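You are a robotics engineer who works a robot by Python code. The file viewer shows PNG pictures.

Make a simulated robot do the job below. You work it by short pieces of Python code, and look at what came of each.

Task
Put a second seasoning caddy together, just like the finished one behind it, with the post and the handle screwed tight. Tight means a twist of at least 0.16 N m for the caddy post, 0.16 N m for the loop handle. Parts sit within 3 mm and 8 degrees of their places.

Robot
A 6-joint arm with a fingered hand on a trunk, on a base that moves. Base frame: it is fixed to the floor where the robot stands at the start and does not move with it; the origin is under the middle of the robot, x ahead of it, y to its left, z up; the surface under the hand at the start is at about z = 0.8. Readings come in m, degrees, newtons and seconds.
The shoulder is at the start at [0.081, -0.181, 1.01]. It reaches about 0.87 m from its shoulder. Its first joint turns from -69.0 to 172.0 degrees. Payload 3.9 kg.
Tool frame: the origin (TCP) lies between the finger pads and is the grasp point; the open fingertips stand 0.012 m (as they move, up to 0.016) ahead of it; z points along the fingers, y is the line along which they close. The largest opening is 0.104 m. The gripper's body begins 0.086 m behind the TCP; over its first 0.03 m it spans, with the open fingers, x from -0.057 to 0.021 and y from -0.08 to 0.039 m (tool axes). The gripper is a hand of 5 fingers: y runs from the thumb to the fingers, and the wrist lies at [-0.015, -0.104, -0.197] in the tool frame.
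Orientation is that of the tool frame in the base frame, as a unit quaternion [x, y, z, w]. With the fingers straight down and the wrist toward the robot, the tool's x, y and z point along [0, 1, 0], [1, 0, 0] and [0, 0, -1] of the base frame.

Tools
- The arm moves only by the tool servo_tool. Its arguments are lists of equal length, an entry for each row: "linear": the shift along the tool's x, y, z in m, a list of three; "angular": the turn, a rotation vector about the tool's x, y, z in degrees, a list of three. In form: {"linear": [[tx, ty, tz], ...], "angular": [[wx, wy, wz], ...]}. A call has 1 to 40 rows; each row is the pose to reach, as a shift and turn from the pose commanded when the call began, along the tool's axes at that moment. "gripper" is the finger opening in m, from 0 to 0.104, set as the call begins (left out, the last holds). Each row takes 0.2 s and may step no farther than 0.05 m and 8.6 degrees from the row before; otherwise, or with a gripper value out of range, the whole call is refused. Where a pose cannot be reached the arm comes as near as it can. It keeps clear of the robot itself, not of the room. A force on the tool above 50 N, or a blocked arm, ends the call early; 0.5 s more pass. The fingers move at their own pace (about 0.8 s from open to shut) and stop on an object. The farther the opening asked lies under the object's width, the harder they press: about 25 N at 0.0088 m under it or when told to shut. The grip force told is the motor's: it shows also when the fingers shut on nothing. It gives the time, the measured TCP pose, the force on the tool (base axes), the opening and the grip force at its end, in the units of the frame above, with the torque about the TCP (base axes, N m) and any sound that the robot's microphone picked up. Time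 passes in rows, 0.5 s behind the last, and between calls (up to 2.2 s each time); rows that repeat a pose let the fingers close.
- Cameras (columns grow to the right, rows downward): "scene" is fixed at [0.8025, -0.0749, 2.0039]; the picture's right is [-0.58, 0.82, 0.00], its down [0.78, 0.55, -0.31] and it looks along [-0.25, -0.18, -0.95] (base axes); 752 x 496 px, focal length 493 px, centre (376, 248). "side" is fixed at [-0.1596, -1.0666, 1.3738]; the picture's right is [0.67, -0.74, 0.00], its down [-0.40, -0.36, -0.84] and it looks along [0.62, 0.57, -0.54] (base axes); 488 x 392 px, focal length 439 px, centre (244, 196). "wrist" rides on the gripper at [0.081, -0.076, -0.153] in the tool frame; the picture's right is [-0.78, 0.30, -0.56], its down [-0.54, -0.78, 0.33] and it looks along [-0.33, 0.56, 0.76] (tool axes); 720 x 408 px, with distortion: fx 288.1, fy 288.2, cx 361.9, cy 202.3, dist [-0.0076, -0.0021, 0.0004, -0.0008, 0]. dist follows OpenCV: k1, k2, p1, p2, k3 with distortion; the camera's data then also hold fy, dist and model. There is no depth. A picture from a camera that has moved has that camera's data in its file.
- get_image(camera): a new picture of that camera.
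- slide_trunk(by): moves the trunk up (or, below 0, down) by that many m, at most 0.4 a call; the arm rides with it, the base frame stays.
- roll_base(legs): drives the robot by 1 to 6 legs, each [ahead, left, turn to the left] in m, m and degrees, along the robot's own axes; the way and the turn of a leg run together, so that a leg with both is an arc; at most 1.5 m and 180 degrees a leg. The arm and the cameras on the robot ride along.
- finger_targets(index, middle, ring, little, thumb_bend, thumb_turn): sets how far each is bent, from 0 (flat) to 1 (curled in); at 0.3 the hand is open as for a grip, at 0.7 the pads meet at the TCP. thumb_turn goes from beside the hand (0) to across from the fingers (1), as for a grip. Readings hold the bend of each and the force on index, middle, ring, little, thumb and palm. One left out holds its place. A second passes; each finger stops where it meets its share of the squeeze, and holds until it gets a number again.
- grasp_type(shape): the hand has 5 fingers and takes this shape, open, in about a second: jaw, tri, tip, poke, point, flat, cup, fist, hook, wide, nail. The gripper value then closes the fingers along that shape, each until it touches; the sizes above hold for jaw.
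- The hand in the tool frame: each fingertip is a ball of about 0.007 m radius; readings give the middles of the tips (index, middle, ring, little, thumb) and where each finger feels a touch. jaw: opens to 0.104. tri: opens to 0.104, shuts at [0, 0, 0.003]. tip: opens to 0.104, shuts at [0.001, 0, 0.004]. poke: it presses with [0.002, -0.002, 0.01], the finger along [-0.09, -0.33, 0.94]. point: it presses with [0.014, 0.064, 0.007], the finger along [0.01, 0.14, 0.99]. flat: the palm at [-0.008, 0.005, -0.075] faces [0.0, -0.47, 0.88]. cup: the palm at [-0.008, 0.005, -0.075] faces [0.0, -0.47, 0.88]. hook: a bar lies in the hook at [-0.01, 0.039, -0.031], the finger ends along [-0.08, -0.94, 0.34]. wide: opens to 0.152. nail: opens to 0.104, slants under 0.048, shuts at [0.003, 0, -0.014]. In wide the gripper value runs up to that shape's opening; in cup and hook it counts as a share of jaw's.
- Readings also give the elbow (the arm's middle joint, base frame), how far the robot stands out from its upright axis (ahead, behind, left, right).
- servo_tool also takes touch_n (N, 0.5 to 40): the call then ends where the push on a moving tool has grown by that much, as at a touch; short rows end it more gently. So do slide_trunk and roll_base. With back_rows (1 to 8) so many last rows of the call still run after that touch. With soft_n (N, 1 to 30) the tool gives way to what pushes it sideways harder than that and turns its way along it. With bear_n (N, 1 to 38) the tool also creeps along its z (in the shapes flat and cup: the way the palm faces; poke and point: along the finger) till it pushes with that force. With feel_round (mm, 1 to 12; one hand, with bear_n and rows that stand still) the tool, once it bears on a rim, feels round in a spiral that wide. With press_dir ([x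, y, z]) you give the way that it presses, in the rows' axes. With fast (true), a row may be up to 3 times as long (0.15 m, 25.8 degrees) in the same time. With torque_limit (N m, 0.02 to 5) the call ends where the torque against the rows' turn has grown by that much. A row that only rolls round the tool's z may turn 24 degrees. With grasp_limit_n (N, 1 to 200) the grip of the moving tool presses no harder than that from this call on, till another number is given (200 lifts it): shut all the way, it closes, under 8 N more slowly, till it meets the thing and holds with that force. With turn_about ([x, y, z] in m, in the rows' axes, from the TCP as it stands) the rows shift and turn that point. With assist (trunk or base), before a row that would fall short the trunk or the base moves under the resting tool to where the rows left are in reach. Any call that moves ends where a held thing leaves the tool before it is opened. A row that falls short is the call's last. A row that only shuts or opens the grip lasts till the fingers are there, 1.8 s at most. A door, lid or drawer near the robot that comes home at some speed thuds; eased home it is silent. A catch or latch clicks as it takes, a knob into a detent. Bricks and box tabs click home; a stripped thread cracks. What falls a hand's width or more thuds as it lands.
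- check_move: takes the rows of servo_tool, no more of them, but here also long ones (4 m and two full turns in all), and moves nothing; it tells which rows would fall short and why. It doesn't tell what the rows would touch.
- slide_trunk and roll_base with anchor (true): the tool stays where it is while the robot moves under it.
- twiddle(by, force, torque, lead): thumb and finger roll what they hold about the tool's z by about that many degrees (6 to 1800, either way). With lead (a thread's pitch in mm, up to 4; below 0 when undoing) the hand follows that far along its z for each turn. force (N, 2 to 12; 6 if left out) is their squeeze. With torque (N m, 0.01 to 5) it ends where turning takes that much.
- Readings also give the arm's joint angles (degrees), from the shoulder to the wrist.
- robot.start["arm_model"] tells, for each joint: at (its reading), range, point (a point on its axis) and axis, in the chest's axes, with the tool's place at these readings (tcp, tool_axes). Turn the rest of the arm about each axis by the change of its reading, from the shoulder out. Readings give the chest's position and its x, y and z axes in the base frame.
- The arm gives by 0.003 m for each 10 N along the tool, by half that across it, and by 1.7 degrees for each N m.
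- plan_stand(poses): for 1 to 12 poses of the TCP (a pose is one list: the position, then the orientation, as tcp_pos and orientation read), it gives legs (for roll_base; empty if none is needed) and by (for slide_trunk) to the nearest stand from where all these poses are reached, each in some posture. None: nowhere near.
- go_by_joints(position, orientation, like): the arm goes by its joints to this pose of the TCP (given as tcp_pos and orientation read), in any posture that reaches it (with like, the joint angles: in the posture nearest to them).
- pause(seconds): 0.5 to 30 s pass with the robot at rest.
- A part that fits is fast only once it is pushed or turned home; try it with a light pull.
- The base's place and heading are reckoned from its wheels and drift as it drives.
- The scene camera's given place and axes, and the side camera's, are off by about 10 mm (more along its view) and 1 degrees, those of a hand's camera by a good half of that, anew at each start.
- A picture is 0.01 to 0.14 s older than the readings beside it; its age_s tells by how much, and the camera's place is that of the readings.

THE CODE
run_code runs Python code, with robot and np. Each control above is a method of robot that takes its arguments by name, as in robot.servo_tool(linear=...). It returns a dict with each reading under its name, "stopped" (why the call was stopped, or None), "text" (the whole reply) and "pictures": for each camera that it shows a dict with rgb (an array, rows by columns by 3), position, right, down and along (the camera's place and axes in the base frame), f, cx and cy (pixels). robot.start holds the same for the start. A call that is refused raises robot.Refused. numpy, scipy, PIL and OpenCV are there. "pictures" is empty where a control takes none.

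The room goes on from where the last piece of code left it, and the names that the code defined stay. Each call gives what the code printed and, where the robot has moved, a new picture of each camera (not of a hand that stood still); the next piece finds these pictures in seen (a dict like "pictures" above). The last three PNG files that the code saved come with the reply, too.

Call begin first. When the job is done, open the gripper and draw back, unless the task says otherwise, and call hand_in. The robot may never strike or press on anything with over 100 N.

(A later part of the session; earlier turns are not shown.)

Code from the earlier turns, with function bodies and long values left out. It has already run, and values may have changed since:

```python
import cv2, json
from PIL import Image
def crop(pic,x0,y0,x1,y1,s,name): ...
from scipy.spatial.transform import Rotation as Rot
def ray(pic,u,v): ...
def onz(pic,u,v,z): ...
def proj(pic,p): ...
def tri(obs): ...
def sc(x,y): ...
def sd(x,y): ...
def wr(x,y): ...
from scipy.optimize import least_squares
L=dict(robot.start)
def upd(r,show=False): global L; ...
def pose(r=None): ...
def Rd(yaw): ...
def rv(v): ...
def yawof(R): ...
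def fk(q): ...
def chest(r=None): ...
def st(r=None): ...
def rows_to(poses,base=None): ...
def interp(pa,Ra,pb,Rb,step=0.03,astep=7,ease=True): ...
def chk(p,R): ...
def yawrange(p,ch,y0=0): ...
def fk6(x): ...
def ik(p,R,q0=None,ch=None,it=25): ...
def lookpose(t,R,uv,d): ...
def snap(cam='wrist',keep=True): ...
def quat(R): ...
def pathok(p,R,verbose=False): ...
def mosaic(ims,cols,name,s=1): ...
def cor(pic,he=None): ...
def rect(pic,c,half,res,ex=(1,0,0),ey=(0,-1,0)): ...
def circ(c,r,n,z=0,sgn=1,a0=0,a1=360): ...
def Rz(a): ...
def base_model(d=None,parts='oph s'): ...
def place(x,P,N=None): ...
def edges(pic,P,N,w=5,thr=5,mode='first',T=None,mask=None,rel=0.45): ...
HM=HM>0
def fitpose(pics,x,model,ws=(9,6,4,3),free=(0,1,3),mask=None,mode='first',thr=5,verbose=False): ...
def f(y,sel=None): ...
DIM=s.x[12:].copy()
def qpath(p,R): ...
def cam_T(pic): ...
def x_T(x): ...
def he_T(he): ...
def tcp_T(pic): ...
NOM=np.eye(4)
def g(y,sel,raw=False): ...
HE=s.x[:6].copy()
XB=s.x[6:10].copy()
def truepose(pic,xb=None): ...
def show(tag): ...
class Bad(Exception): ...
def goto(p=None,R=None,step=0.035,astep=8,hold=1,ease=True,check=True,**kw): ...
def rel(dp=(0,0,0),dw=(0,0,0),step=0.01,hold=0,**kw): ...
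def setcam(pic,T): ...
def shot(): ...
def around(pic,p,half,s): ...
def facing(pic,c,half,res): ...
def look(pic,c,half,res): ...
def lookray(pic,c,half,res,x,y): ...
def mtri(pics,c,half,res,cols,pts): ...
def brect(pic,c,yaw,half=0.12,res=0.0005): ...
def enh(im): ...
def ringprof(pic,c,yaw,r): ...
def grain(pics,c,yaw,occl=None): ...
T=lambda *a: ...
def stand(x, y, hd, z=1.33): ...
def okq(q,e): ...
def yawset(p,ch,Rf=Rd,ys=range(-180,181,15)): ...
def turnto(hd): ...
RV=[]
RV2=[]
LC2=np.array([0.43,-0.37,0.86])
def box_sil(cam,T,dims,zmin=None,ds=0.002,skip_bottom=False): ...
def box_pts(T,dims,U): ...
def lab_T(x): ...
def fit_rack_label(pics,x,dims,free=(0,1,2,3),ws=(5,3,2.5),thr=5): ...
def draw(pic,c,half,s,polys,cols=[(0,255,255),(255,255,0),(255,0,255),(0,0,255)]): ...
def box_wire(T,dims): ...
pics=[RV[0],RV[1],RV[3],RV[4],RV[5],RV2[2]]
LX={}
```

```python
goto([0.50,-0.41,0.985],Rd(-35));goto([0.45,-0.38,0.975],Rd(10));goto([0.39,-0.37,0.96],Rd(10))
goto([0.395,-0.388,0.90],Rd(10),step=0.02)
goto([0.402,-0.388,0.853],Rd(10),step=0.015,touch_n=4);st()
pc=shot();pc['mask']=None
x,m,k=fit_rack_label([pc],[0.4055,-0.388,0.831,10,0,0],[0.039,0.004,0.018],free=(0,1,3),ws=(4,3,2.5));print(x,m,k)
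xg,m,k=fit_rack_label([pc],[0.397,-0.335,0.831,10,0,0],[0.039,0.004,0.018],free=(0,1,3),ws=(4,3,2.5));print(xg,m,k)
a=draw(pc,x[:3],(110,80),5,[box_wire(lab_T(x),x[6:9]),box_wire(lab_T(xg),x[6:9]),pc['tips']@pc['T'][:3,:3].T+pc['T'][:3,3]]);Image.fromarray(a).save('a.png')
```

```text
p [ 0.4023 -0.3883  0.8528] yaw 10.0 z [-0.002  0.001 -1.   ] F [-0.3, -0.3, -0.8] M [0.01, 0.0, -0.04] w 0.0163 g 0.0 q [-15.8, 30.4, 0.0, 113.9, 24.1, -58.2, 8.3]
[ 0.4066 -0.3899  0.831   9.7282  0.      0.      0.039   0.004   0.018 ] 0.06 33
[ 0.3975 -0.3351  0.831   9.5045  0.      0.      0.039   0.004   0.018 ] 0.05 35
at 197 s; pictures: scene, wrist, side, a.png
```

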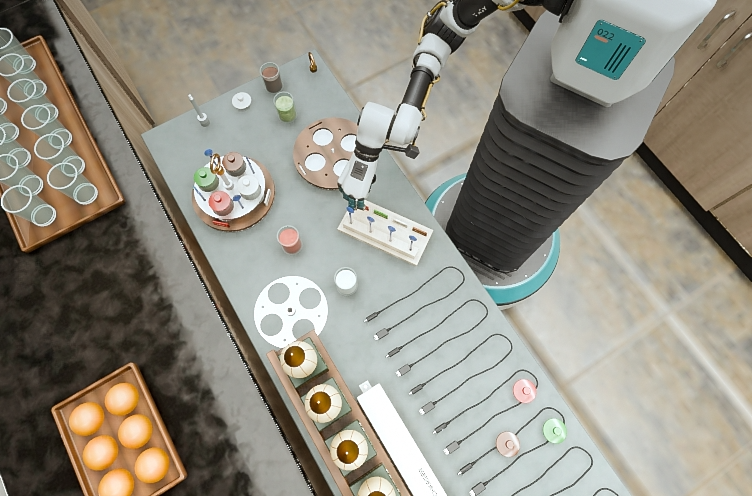

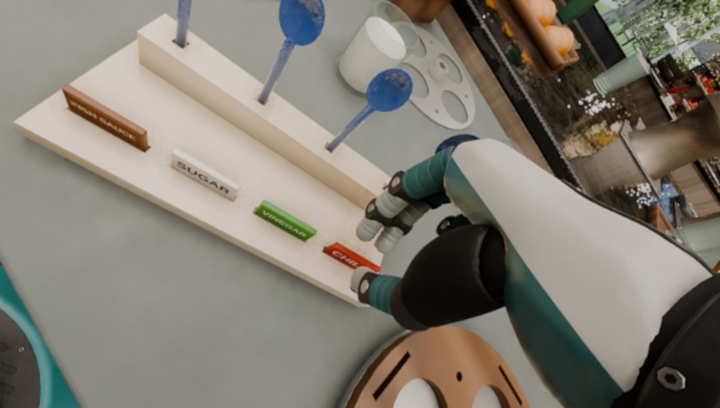

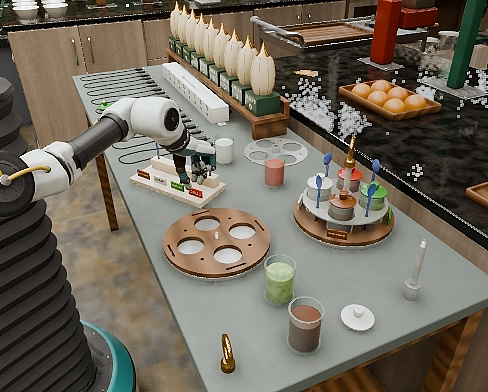

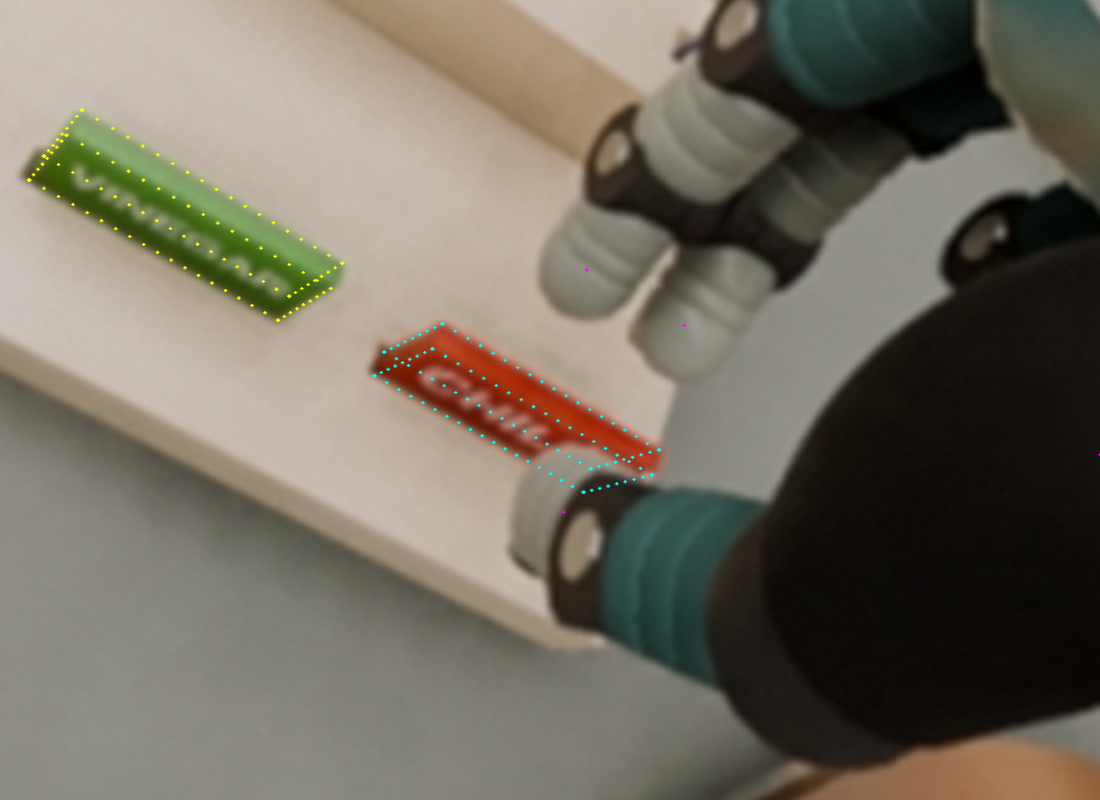

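```python
def grip(w,n=6,**kw):
    r=upd(robot.servo_tool(linear=[[0,0,0]]*n,angular=[[0,0,0]]*n,gripper=w,**kw));return r
def fs():print('w',L['gripper_width'],'g',L['grip_force'],'ff',L['finger forces'],'tips',(np.array(L['fingertips'])[[0,1,4]]*1000).round(1).tolist(),'F',L['contact_force'],'M',L['moment'])
pc0=pc;xl=x.copy()
goto([0.4068,-0.3897,0.845],Rd(9.7),step=0.01)
goto([0.4068,-0.3897,0.8295],Rd(9.7),step=0.005,touch_n=3);st()
pa=shot()
r=grip(0.0,grasp_limit_n=15);fs();print(r['text'])
pb=shot()
r=rel([0,0,0.012],step=0.003,hold=2);st();fs()
r=rel([-0.002,0,0.015],step=0.005,hold=2);st();fs()
pc=shot()
mosaic([p_['rgb'][200:320,290:430] for p_ in (pa,pb,pc)],3,'a.png',4)
```

```text
p [ 0.4074 -0.3882  0.8295] yaw 9.5 z [-0.002 -0.009 -1.   ] F [0.0, 0.2, 0.7] M [0.02, -0.03, 0.0] w 0.0163 g 0.2 q [-14.1, 26.6, 0.0, 109.2, 22.1, -56.5, 5.0]
w 0.0012 g 15.0 ff [6.4, 7.2, 0.0, 0.0, 12.7, 0.0] tips [[7.8, 6.0, 3.9], [-8.4, 6.3, 4.1], [-0.8, -6.7, 1.7]] F [0.4, 0.8, 0.3] M [-0.03, -0.01, 0.03]
clock: 201.4
tcp_pos: [0.4076, -0.3881, 0.8295]
orientation: [0.646, 0.763, -0.004, 0.003]
contact_force: [0.4, 0.8, 0.3]
mean force: [0.51, -0.02, 0.14]
moment: [-0.03, -0.01, 0.03]
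gripper_width: 0.0012
grip_force: 15.0
shape: tri
bend: [0.7, 0.7, 1.0, 1.0, 0.69, 1.0]
finger forces: [6.4, 7.2, 0.0, 0.0, 12.7, 0.0]
fingertips: [[0.0078, 0.006, 0.0039], [-0.0084, 0.0063, 0.0041], [-0.0252, -0.0082, -0.0631], [-0.0359, -0.007, -0.068], [-0.0008, -0.0067, 0.0017]]
touch: [[0.0091, 0.0023, 0.0048], [-0.009, 0.0021, 0.0038], -, -, [0.0001, -0.0028, 0.0025]]
joint angles: [-14.1, 26.6, 0.0, 109.2, 22.1, -56.4, 5.0]
elbow: [-0.0018, -0.4173, 1.0336]
joints allow a turn about the tool's z of: [140.0, -110.0]
trunk travel left (down, up): [-0.432, 0.025]
robot x, y, heading: [-0.0025, -0.083, 5.2]
stands out: [0.43, 0.306, 0.288, 0.401]
chest position: [-0.0323, -0.0897, 1.3285]
chest axes: [[0.9958, 0.0914, -0.0021], [-0.0914, 0.9958, 0.003], [0.0024, -0.0028, 1.0]]
p [ 0.406  -0.3892  0.8412] yaw 9.5 z [-0.002 -0.009 -1.   ] F [-0.3, 0.4, 0.2] M [0.03, 0.02, 0.04] w 0.0016 g 14.7 q [-14.4, 28.3, 0.0, 111.2, 22.7, -57.7, 6.6]
w 0.0016 g 14.7 ff [6.5, 6.6, 0.0, 0.0, 13.1, 0.0] tips [[7.1, 7.2, 4.4], [-8.4, 6.3, 4.1], [-0.8, -6.7, 1.7]] F [-0.3, 0.4, 0.2] M [0.03, 0.02, 0.04]
p [ 0.4057 -0.3879  0.8571] yaw 9.5 z [-0.002 -0.009 -1.   ] F [-0.8, -0.7, 0.1] M [-0.01, -0.02, 0.01] w 0.0016 g 14.8 q [-15.0, 29.8, 0.0, 114.0, 23.0, -59.5, 8.5]
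w 0.0016 g 14.8 ff [6.5, 6.7, 0.0, 0.1, 13.2, 0.0] tips [[7.1, 7.2, 4.4], [-8.4, 6.3, 4.1], [-0.8, -6.7, 1.7]] F [-0.8, -0.7, 0.1] M [-0.01, -0.02, 0.01]
at 204 s; pictures: scene, wrist, side, a.png
```

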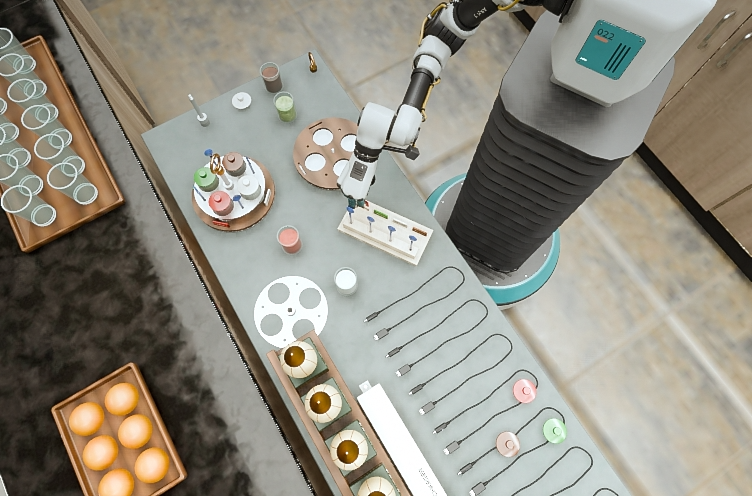

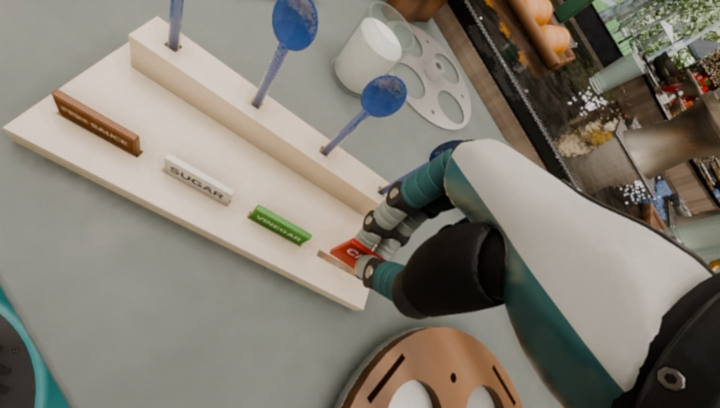

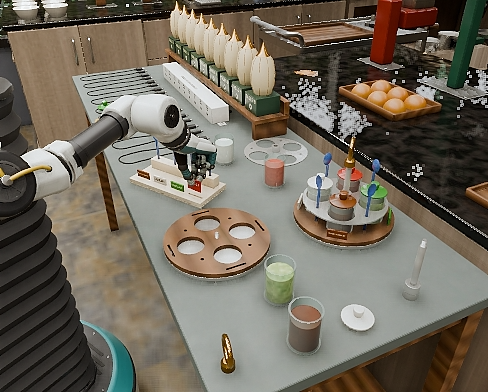

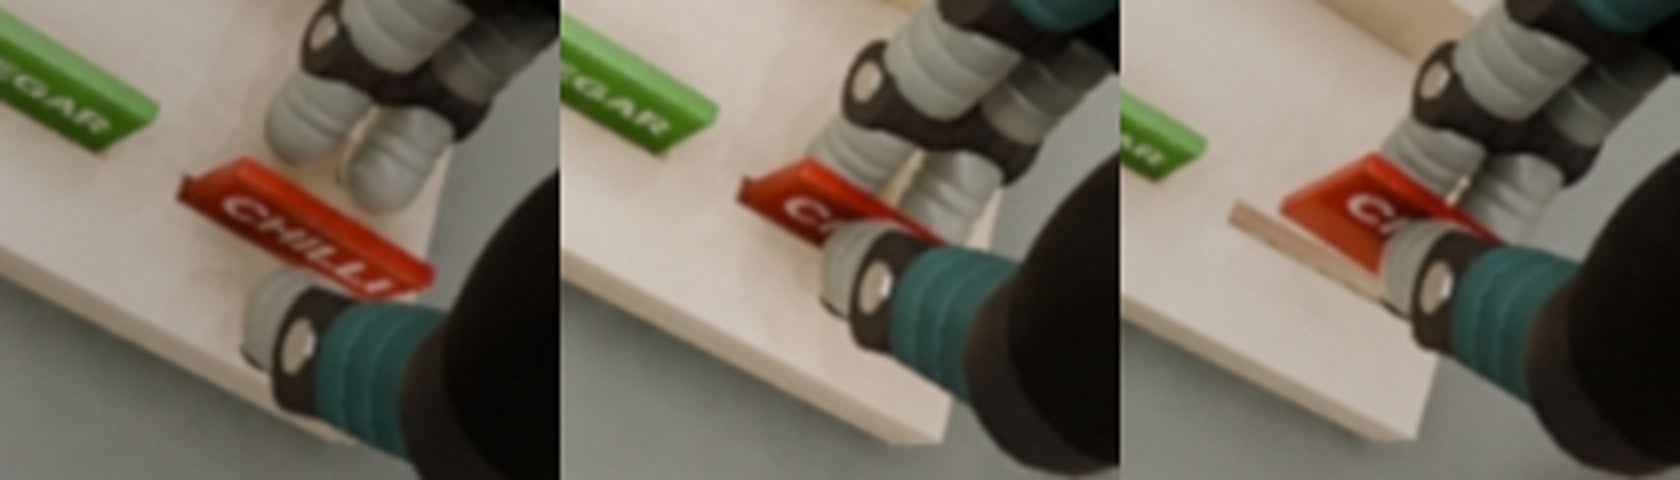

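```python
def toolpic(pic):
    return setcam(pic,NOM@he_T(HE))
def Tinv(T):return np.linalg.inv(T)
def labx(T):
    R=T[:3,:3];e=Rot.from_matrix(R).as_euler('ZXY',degrees=True);return np.r_[T[:3,3],e[0]+90,e[1],e[2]]
# use an upright tool-like frame U: tool at origin with yaw 0
U0=np.eye(4);U0[:3,:3]=Rd(0)
def handpic(pic):return setcam(pic,U0@NOM@he_T(HE))
xa,m,k=fit_rack_label([pa],xl[:6],[0.039,0.004,0.018],free=(0,1,3),ws=(3,2.5));print(xa,m,k)
xh0=labx(U0@Tinv(pa['T'])@lab_T(xa));print('in hand prior',xh0)
goto([0.395,-0.40,0.875],step=0.02);goto([0.41,-0.50,0.875],Rd(-5),step=0.025);goto([0.425,-0.59,0.86],Rd(-23),step=0.025);st();fs()
pc=shot();hp=handpic(pc)
im,(x0,y0,s_)=around(hp,[0,0.01,-0.01],(45,35),12)
a=draw(hp,[0,0.01,-0.01],(45,35),12,[box_wire(lab_T(xh0),[.039,.004,.026])]);print(x0,y0)
Image.fromarray(a).save('a.png')
```

```text
[ 0.408  -0.3901  0.831   9.5092  0.      0.      0.039   0.004   0.018 ] 0.05 35
in hand prior [-0.0001 -0.0017  0.0012 -0.0231  0.1723  0.5348]
p [ 0.4253 -0.5911  0.8594] yaw -22.8 z [-0.001  0.002 -1.   ] F [0.7, -0.1, -0.1] M [-0.05, -0.01, -0.02] w 0.0015 g 15.1 q [-15.8, 51.6, 0.0, 93.6, 25.4, -46.5, 43.8]
w 0.0015 g 15.1 ff [6.1, 6.5, 0.0, 0.1, 12.7, 0.0] tips [[7.1, 7.2, 4.4], [-8.4, 6.3, 4.1], [-0.8, -6.7, 1.7]] F [0.7, -0.1, -0.1] M [-0.05, -0.01, -0.02]
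306 216
at 208 s; pictures: scene, wrist, side, a.png
```

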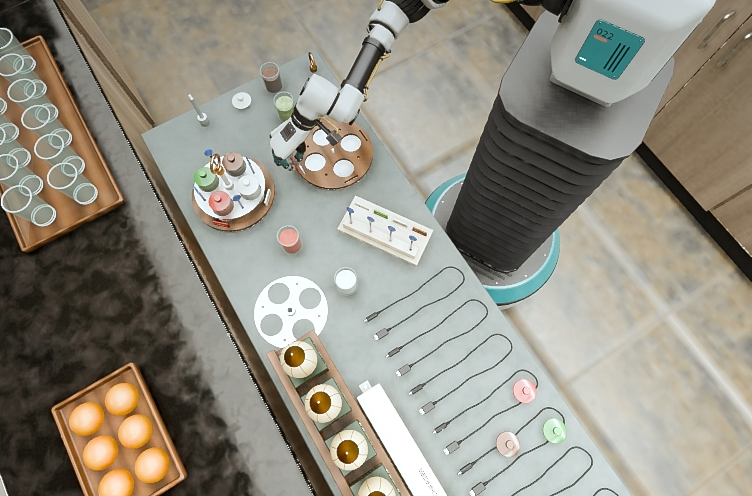

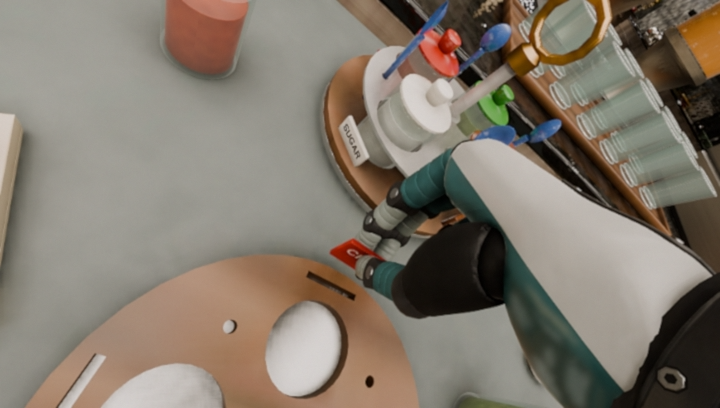

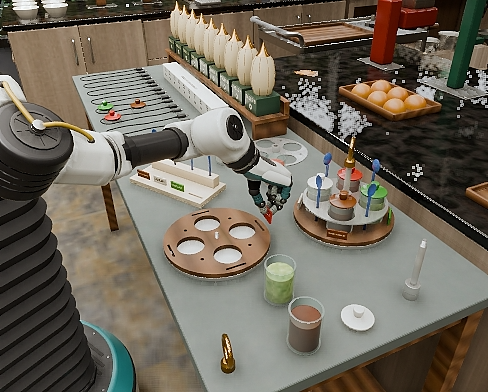

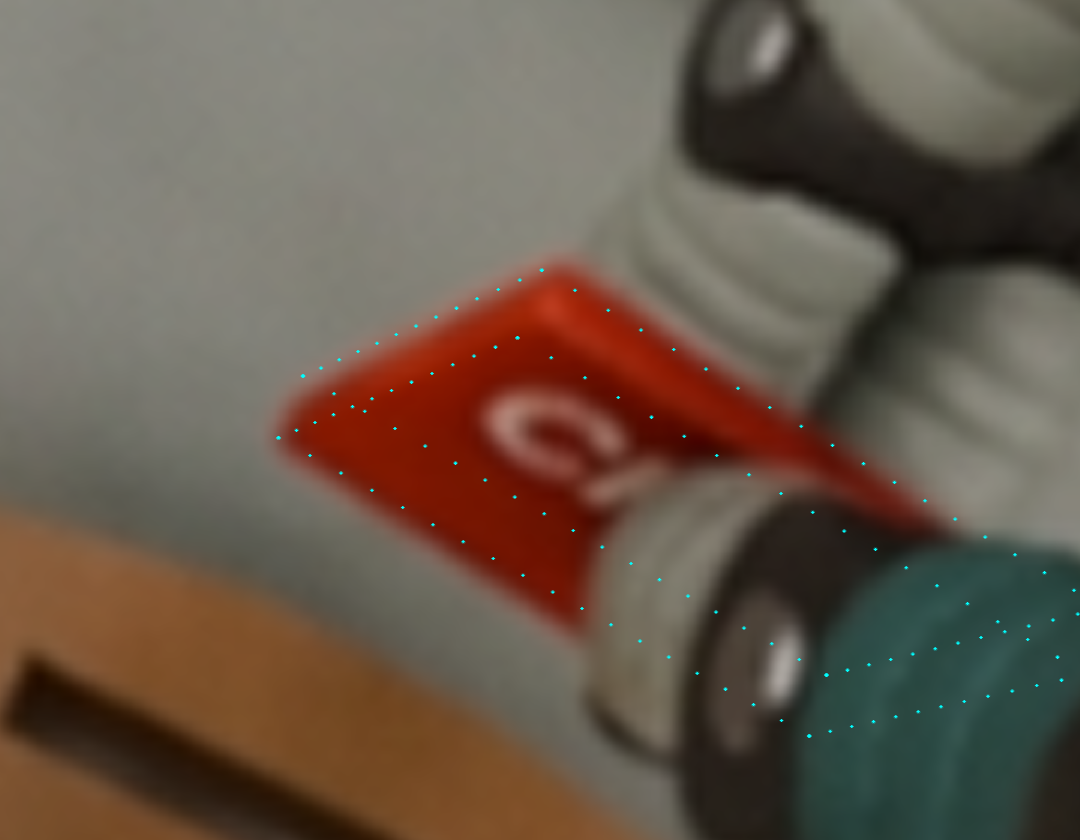

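```python
def polymask(pts,inv=False):
    m=np.zeros((408,720),np.uint8);cv2.fillPoly(m,[np.array(pts,np.int32)],1);return (m==0) if inv else (m>0)
HM_tri=polymask([(353,232),(360,212),(400,175),(450,140),(490,132),(540,150),(720,260),(720,408),(545,408),(500,312),(410,325),(385,302),(358,288),(351,262),(360,250)])
LMASK=polymask([(315,230),(352,232),(356,236),(372,247),(371,252),(358,250),(351,258),(351,275),(315,275)],True)
def fit_hand_label(hps,x0,dims,sig,mask=LMASK,ws=(3,2.5,2.5),thr=4):
    x0=np.r_[x0[:6],dims].astype(float);x=x0.copy();sig=np.array(sig,float)
    for w in ws:
        obs=[]
        for pc in hps:
            U,N,Tn=box_sil(pc['position'],lab_T(x),x[6:9],ds=0.001)
            k=~((np.abs(Tn[:,2])<0.3)&(np.abs(Tn[:,0])>0.7));U,N,Tn=U[k],N[k],Tn[k]
            uv,n,ok=edges(pc,box_pts(lab_T(x),x[6:9],U),-N,w=w,thr=thr,mode='near',T=Tn,mask=mask);obs.append((U[ok],uv[ok],n[ok]))
        def f(xx):
            return np.concatenate([np.sum((proj(pc,box_pts(lab_T(xx),xx[6:9],U))-uv)*n,1)/0.4/np.sqrt(len(hps)) for pc,(U,uv,n) in zip(hps,obs)]+[(xx-x0)/sig])
        s=least_squares(f,x,loss='soft_l1',x_scale=sig);x=s.x
    return x,round(np.median(np.abs(s.fun[:-9]))*0.4,2),len(s.fun)-9,np.sqrt(np.diag(np.linalg.inv(s.jac.T@s.jac)))
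xh,m,k,sd_=fit_hand_label([hp],xh0,[.039,.0035,.026],[.0007,.0007,.0004,2,4,.7,.0002,.0003,.001]);print(xh,m,k,sd_)
def botc(x):return (lab_T(x)@[0,0,-x[8],1])[:3]
print('bottom centre in hand',botc(xh))
a=draw(hp,[0,0.01,-0.01],(45,35),12,[box_wire(lab_T(xh),xh[6:9])]);Image.fromarray(a).save('a.png')
xb,m,k=fitpose([pc],XB,base_model(),ws=(6,4,3),mask=HM_tri);print(xb,m,k)
xb2,m,k=fitpose([pc],np.r_[xb,0,0],base_model(),ws=(3,3),mask=HM_tri,free=range(6));print(xb2,m,k)
```

```text
[ 0.     -0.0025  0.0013 -2.9829 -3.7032  0.7911  0.039   0.0036  0.0264] 0.04 56 [0.0003 0.0002 0.0004 0.7057 0.9658 0.6434 0.0002 0.0003 0.0008]
bottom centre in hand [-0.0017 -0.002  -0.025 ]
[  0.3216  -0.5455   0.819  -22.9284] 0.315382327578028 163
[  0.3216  -0.5452   0.8199 -22.8867  -0.0567   0.057 ] 0.13573930621314717 161
at 208 s; pictures: a.png
```

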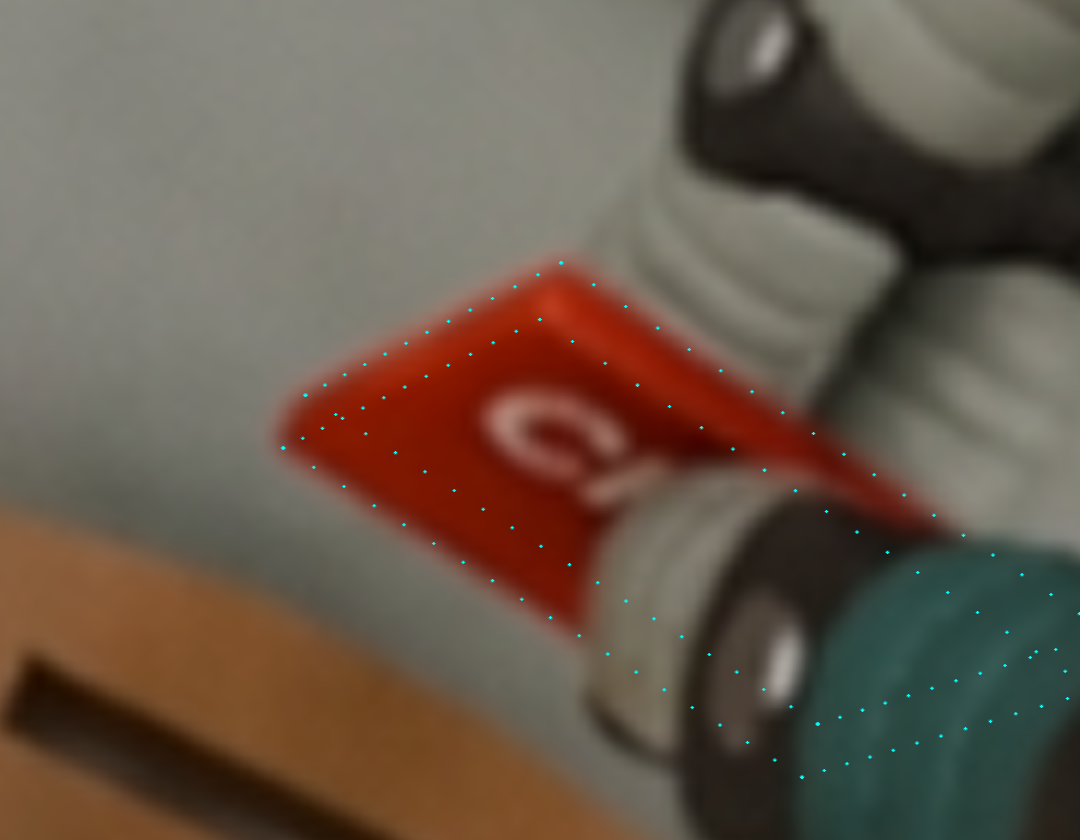

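```python
XBc=XB.copy()
def locate(pc,mask=None,model=None,ws=(6,4,3,2.5)):
    global XBc
    x,m,k=fitpose([pc],XBc,model or base_model(),ws=ws,mask=mask,free=(0,1,3))
    x,m,k=fitpose([pc],x,model or base_model(),ws=(3,2.5),mask=mask,free=(0,1,2,3))
    if m>0.35 or k<60 or abs(x[2]-XB[2])>0.003:raise Bad('base fit %s %.2f %d'%(x,m,k))
    XBc=np.r_[x[:2],XB[2],x[3]]
    return x,m,k
def terr(Td,T):
    return Td[:3,3]-T[:3,3],np.degrees(cv2.Rodrigues(Td[:3,:3]@T[:3,:3].T)[0].ravel())
def vservo(fn,pt=(0,0,0),tol=0.0003,atol=0.5,n=6,loc=None,verbose=True):
    """fn(xb)->desired tool pose; pt: tool point that must be within tol (xy)"""
    pt=np.r_[pt,1]
    for i in range(n):
        pc=shot();xb,m,k=(loc or locate)(pc,CURMASK);Td=fn(xb);dp,dw=terr(Td,pc['T']);e=(Td@pt-pc['T']@pt)[:3]
        if verbose:print(' err mm',(e*1000).round(2),'deg',dw.round(2),'fit %.2f %d'%(m,k))
        if np.linalg.norm(e[:2])<tol and abs(e[2])<0.001 and np.linalg.norm(dw)<atol:break
        if i==n-1:break
        if np.linalg.norm(dw)<atol*0.8:dp,dw=e,dw*0
        r=rel(dp,dw,step=0.006,hold=2)
        if r['stopped']:break
    return pc,xb,e
CURMASK=HM_tri|~LMASK
def slot_T(xb,k,yawn,dz,xh):
    c=place(xb,(Rz(90*k)@[DIM[5],0,0])[None])[0]
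    a=xb[3]+90*k;a+=180*np.round((yawn-a)/180)
    TL=lab_T(np.r_[c[0],c[1],xb[2]+dz+xh[8],a,0,0])
    return TL@Tinv(Tinv(U0)@lab_T(xh))
def botool(xh):return (Tinv(U0)@np.r_[botc(xh),1])[:3]
Td=slot_T(xb,0,-23,0.008,xh);print(Td)
goto(Td[:3,3],Td[:3,:3],step=0.01)
pc,xb,e=vservo(lambda xb:slot_T(xb,0,-23,0.0025,xh),botool(xh));st()
def slotwire(xb,k):
    t=np.linspace(-1,1,21);s_=np.linspace(-1,1,4)
    Pm=np.vstack([np.c_[0*t+DIM[5]+a*DIM[7],t*DIM[6],0*t] for a in(-1,1)]+[np.c_[DIM[5]+s_*DIM[7],0*s_+a*DIM[6],0*s_] for a in(-1,1)])
    return place(xb,Pm@Rz(90*k).T)
def showlab(pc,xb,k,xh):
    TL=pc['T']@Tinv(U0)@lab_T(xh)
    return draw(pc,(pc['T']@[.01,0,.015,1])[:3],(40,32),9,[box_wire(TL,xh[6:9]),slotwire(xb,k)])
Image.fromarray(showlab(pc,xb,0,xh)).save('a.png')
```

```text
[[ 0.3412  0.9384  0.0541  0.4115]
 [ 0.9398 -0.3395 -0.0379 -0.5808]
 [-0.0171  0.0638 -0.9978  0.852 ]
 [ 0.      0.      0.      1.    ]]
 err mm [ 0.72 -0.33 -3.74] deg [0.06 0.14 0.36] fit 0.16 152
 err mm [-0.56  0.18 -0.3 ] deg [0.01 0.18 0.28] fit 0.17 144
 err mm [-0.28  0.2  -0.08] deg [0.01 0.17 0.33] fit 0.16 146
 err mm [-0.3   0.18 -0.09] deg [0.01 0.17 0.32] fit 0.16 146
 err mm [ 1.06 -0.47  0.45] deg [-0.03  0.15  0.31] fit 0.17 147
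 err mm [-0.49  0.46 -0.66] deg [0.01 0.18 0.31] fit 0.18 145
p [ 0.4119 -0.5815  0.8481] yaw -20.1 z [ 0.058 -0.038 -0.998] F [0.1, 0.3, 0.0] M [-0.02, -0.04, 0.02] w 0.0015 g 15.2 q [-21.3, 50.5, 0.0, 95.2, 17.3, -39.8, 48.1]
at 213 s; pictures: scene, wrist, side, a.png
```

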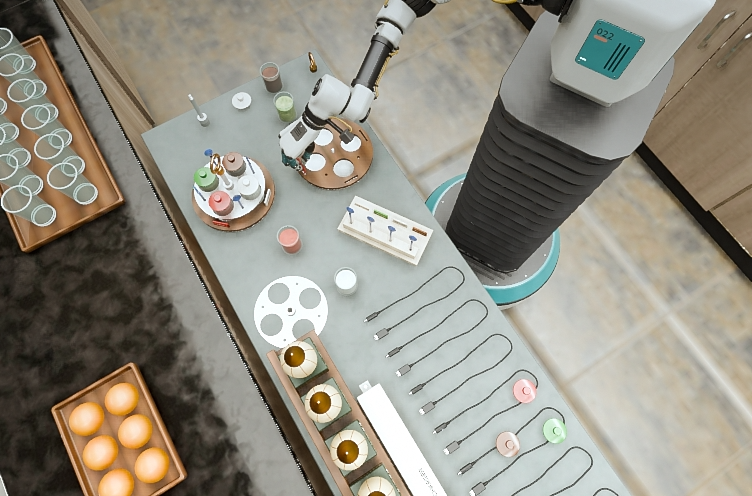

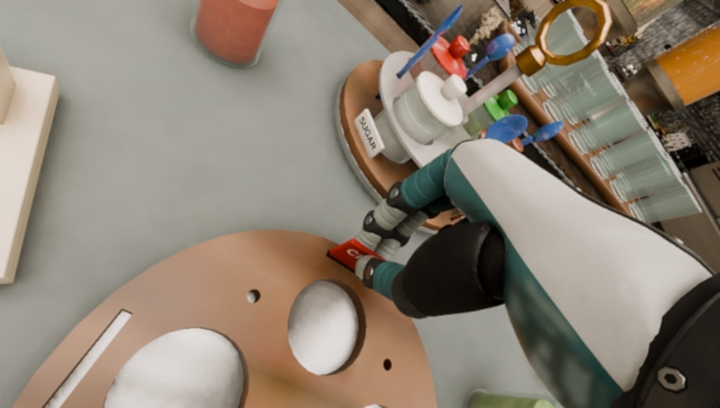

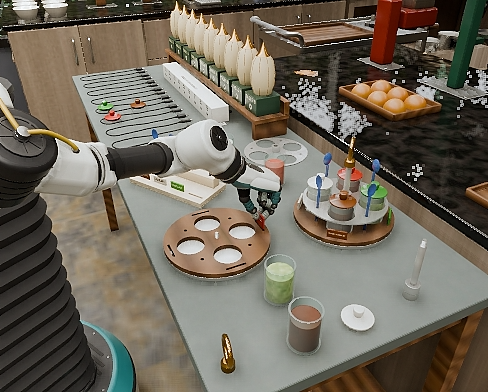

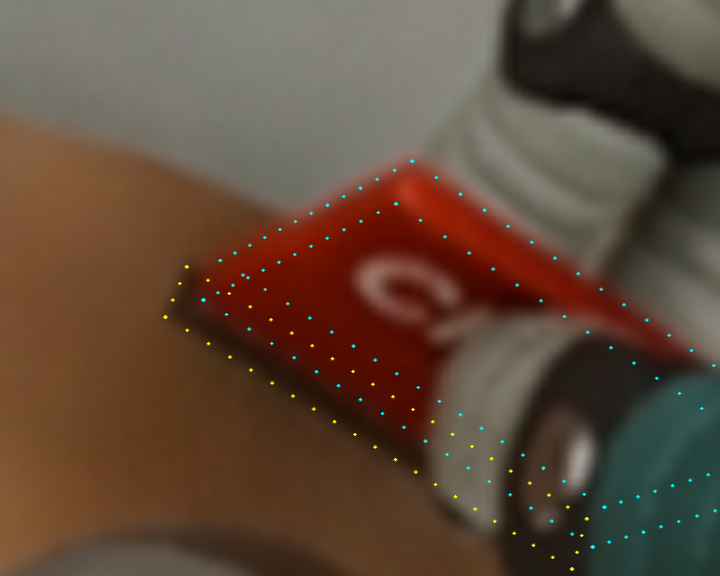

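```python
def labstate(k,yawn=None,refit=False):
    pc=shot();xb,m,n=locate(pc,CURMASK);TL=pc['T']@Tinv(U0)@lab_T(xh);b=(TL@[0,0,-xh[8],1])[:3]
    loc_=Rz(xb[3]+90*k).T@(b-xb[:3])-[DIM[5],0,0];print('bottom: radial, along, z mm',(loc_*1000).round(2),'F',L['contact_force'])
    return pc,xb,loc_
r=rel([-0.0002,0.0002,-0.006],step=0.0015,touch_n=2.5);print(r['text'].split('\n')[0:3])
pc,xb,l_=labstate(0);fs()
Image.fromarray(showlab(pc,xb,0,xh)).save('a.png')
```

```text
['clock: 214.1', 'tcp_pos: [0.412, -0.5803, 0.8423]', 'orientation: [0.819, 0.572, 0.013, 0.032]']
bottom: radial, along, z mm [ 0.02 -0.42 -3.15] F [-0.4, 0.1, 0.1]
w 0.0017 g 15.2 ff [6.4, 6.6, 0.0, 0.1, 12.6, 0.0] tips [[7.9, 7.1, 3.2], [-8.4, 6.3, 4.1], [-0.4, -8.0, 1.3]] F [-0.4, 0.1, 0.1] M [0.06, 0.01, 0.0]
at 214 s; pictures: scene, wrist, side, a.png
```

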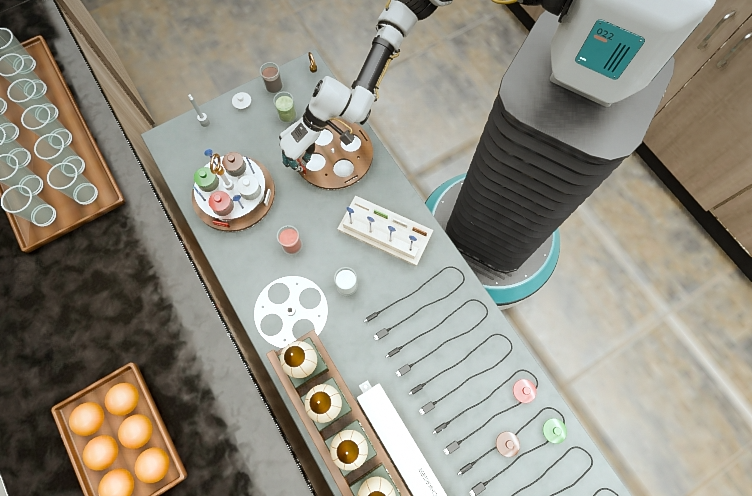

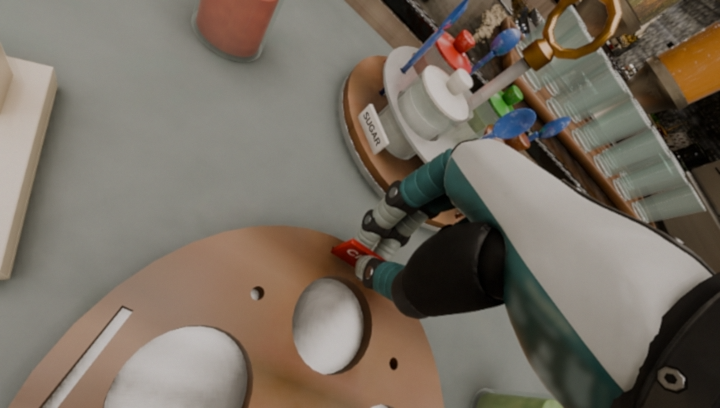

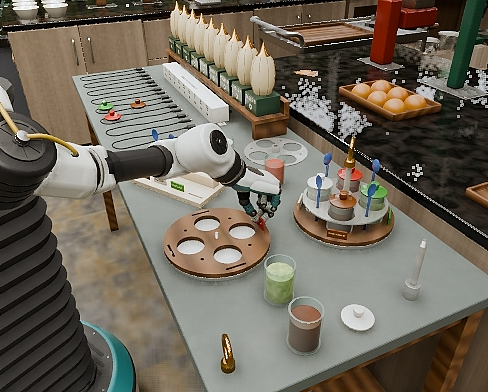

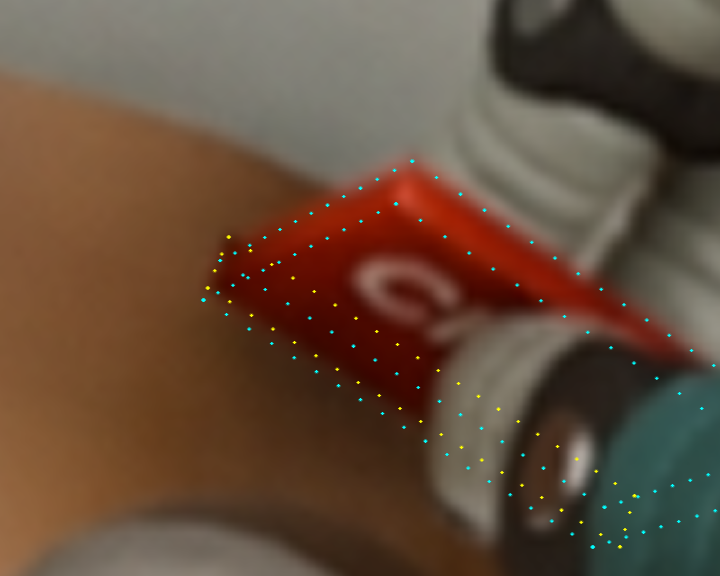

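```python
r=rel([0,0,-0.008],step=0.001,touch_n=2.5);pc,xb,l_=labstate(0);fs()
a=showlab(pc,xb,0,xh)
if l_[2]<-0.0055:
    grip(0.014,n=5);fs();r=rel([0,0,0.03],step=0.006,hold=1)
    pc2=shot();xb,m,k=locate(pc2,HM_tri)
    c=place(xb,np.array([[DIM[5],0,0.0185]]))[0]
    x,m,k=fit_rack_label([pc2],[*c,xb[3],0,0],[0.039,0.0036,0.018],free=(0,1,2,3),ws=(3,2.5));print(x,m,k,x[:3]-c)
    b=draw(pc2,c,(40,32),9,[box_wire(lab_T(x),x[6:9]),slotwire(xb,0)]);mosaic([a,b],2,'a.png')
```

```text
STOPPED: stopped in row 8: the force on the tool changed by as much as was asked; the commanded pose now lies on the row's line, as far along as the tool got
bottom: radial, along, z mm [  0.15   0.15 -10.06] F [-1.5, -1.5, 1.5]
w 0.0017 g 15.2 ff [6.4, 6.8, 0.0, 0.1, 12.8, 0.0] tips [[8.2, 5.8, 3.4], [-8.4, 6.3, 4.1], [-0.4, -8.0, 1.3]] F [-1.5, -1.5, 1.5] M [0.0, 0.01, 0.0]
w 0.016 g 0.1 ff [0.1, 0.0, 0.0, 0.1, 0.0, 0.1] tips [[8.5, 13.7, 4.2], [-9.5, 14.6, 3.9], [-0.6, -15.2, 3.3]] F [0.6, -1.6, -0.6] M [0.01, -0.02, 0.02]
[  0.4076  -0.5782   0.8446 -22.9706   0.       0.       0.039    0.0036   0.018 ] 0.14 29 [-0.0025  0.0047  0.0065]
at 220 s; pictures: scene, wrist, side, a.png
```

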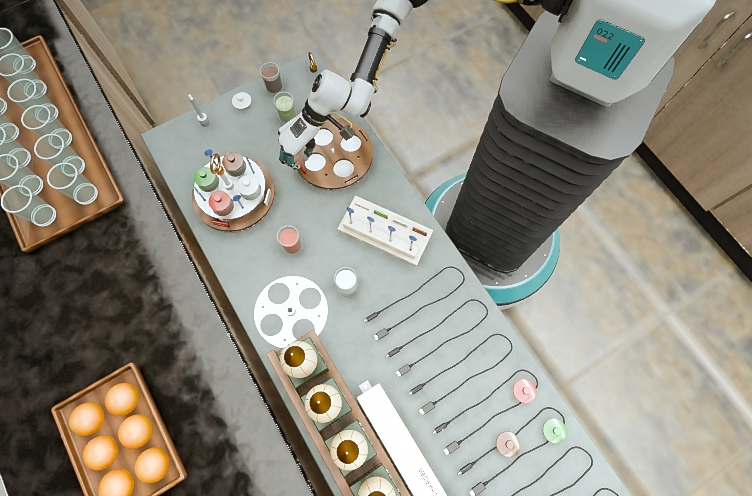

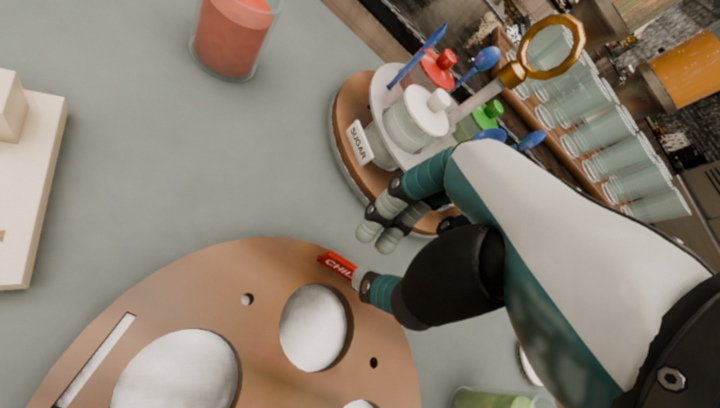

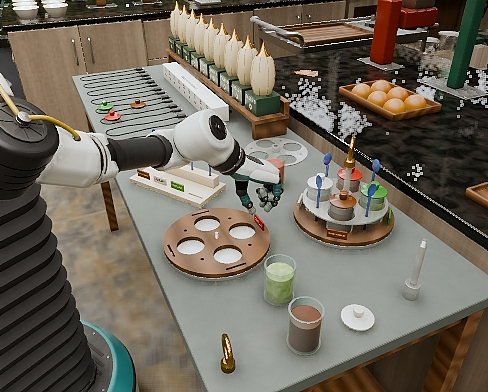

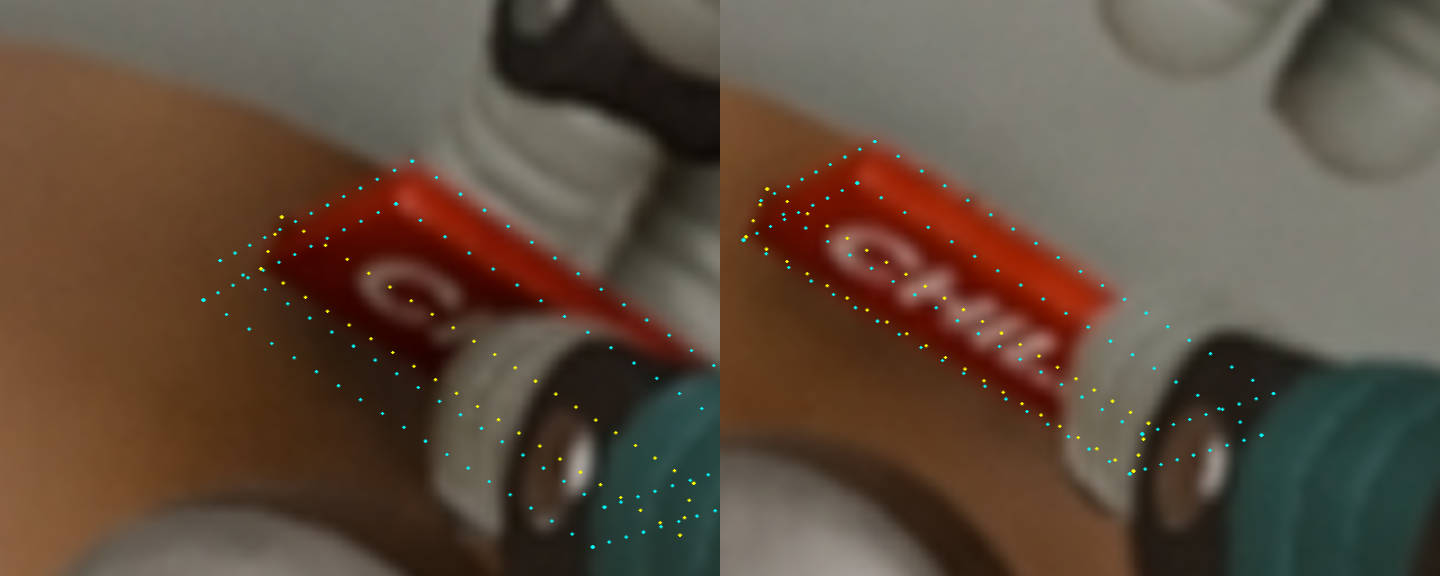

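```python
LABDIM=[.039,.0036,.0264]
RACK0=np.array([0.4073,-0.3898,0.831]);RYAW=9.6
def rackpt(i,front=0,z=0.831):
    M=Rz(RYAW);p=RACK0+M@[-front,0.0555*i,0];p[2]=z;return p
def hover_label(i):
    goto(rackpt(i,0.004,0.853),Rd(RYAW),step=0.015,touch_n=4)
    pc=shot();pc['mask']=HM_tri;x=np.r_[rackpt(i),RYAW,0,0]
    x,m,k=fit_rack_label([pc],x,[0.039,0.004,0.018],free=(0,1,3),ws=(6,4,3,2.5),thr=3);print('label',x[:4],m,k,'vs plan',(x[:3]-rackpt(i))*1000)
    return pc,x
def pick_label(i,x):
    goto([x[0],x[1],0.845],Rd(x[3]),step=0.01)
    r=goto([x[0]+.0005,x[1],0.8295],Rd(x[3]),step=0.005,touch_n=3)
    if r['stopped']:raise Bad('touch')
    pa=shot();pa['mask']=HM_tri
    xa,m,k=fit_rack_label([pa],x[:6],[0.039,0.004,0.018],free=(0,1,3),ws=(3,2.5),thr=3)
    xh0=labx(U0@Tinv(pa['T'])@lab_T(xa));print('prior',xh0,m,k)
    grip(0.0,grasp_limit_n=15);fs()
    rel([0,0,0.012],step=0.003,hold=1);rel(Rz(RYAW)@[-0.002,0,0.015],step=0.005);goto(rackpt(i,0.014,0.875),step=0.015);fs()
    return xh0
def meas_label(xh0):
    pc=shot();hp=handpic(pc)
    xh,m,k,sd_=fit_hand_label([hp],xh0,LABDIM,[.0007,.0007,.0004,2.5,4,.7,.0001,.0001,.0002],ws=(4,3,2.5,2.5),thr=3);print('in hand',xh,m,k,'bottom',botc(xh)*1000)
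    return xh,draw(hp,[0,0.01,-0.01],(40,32),9,[box_wire(lab_T(xh),xh[6:9])])
goto([0.40,-0.52,0.875],Rd(-5),step=0.025);goto(rackpt(-1,0.016,0.872),Rd(RYAW),step=0.025);goto(rackpt(1,0.014,0.872),step=0.025)
pc,x=hover_label(1)
a=draw(pc,x[:3],(40,32),9,[box_wire(lab_T(x),x[6:9])])
if np.linalg.norm(x[:3]-rackpt(1))<0.004:
    xh0=pick_label(1,x);goto(rackpt(-1,0.016,0.875),step=0.025);xh,b=meas_label(xh0);mosaic([a,b],2,'a.png')
```

```text
label [ 0.3982 -0.3363  0.831   9.4973] 0.05 18 vs plan [ 0.1156 -1.236   0.    ]
prior [-0.0002  0.0006  0.0017  0.2473  0.0735 -0.0656] 0.05 10
w 0.0017 g 14.9 ff [6.7, 7.6, 0.0, 0.1, 13.4, 0.0] tips [[7.6, 6.3, 4.7], [-7.8, 6.1, 4.3], [0.0, -8.1, 2.5]] F [0.6, 0.2, -0.5] M [0.03, -0.03, 0.04]
w 0.0005 g 15.2 ff [6.6, 7.3, 0.0, 0.0, 14.1, 0.0] tips [[8.7, 6.0, 4.4], [-7.8, 6.1, 4.3], [0.0, -8.1, 2.5]] F [-1.0, 0.4, -0.8] M [0.0, 0.0, -0.03]
in hand [ 0.0011 -0.0001  0.0019 -2.6462 -6.3749 -5.2532  0.039   0.0036  0.0264] 0.29 58 bottom [ -1.9603  -2.3892 -24.2132]
at 236 s; pictures: scene, wrist, side, a.png
```

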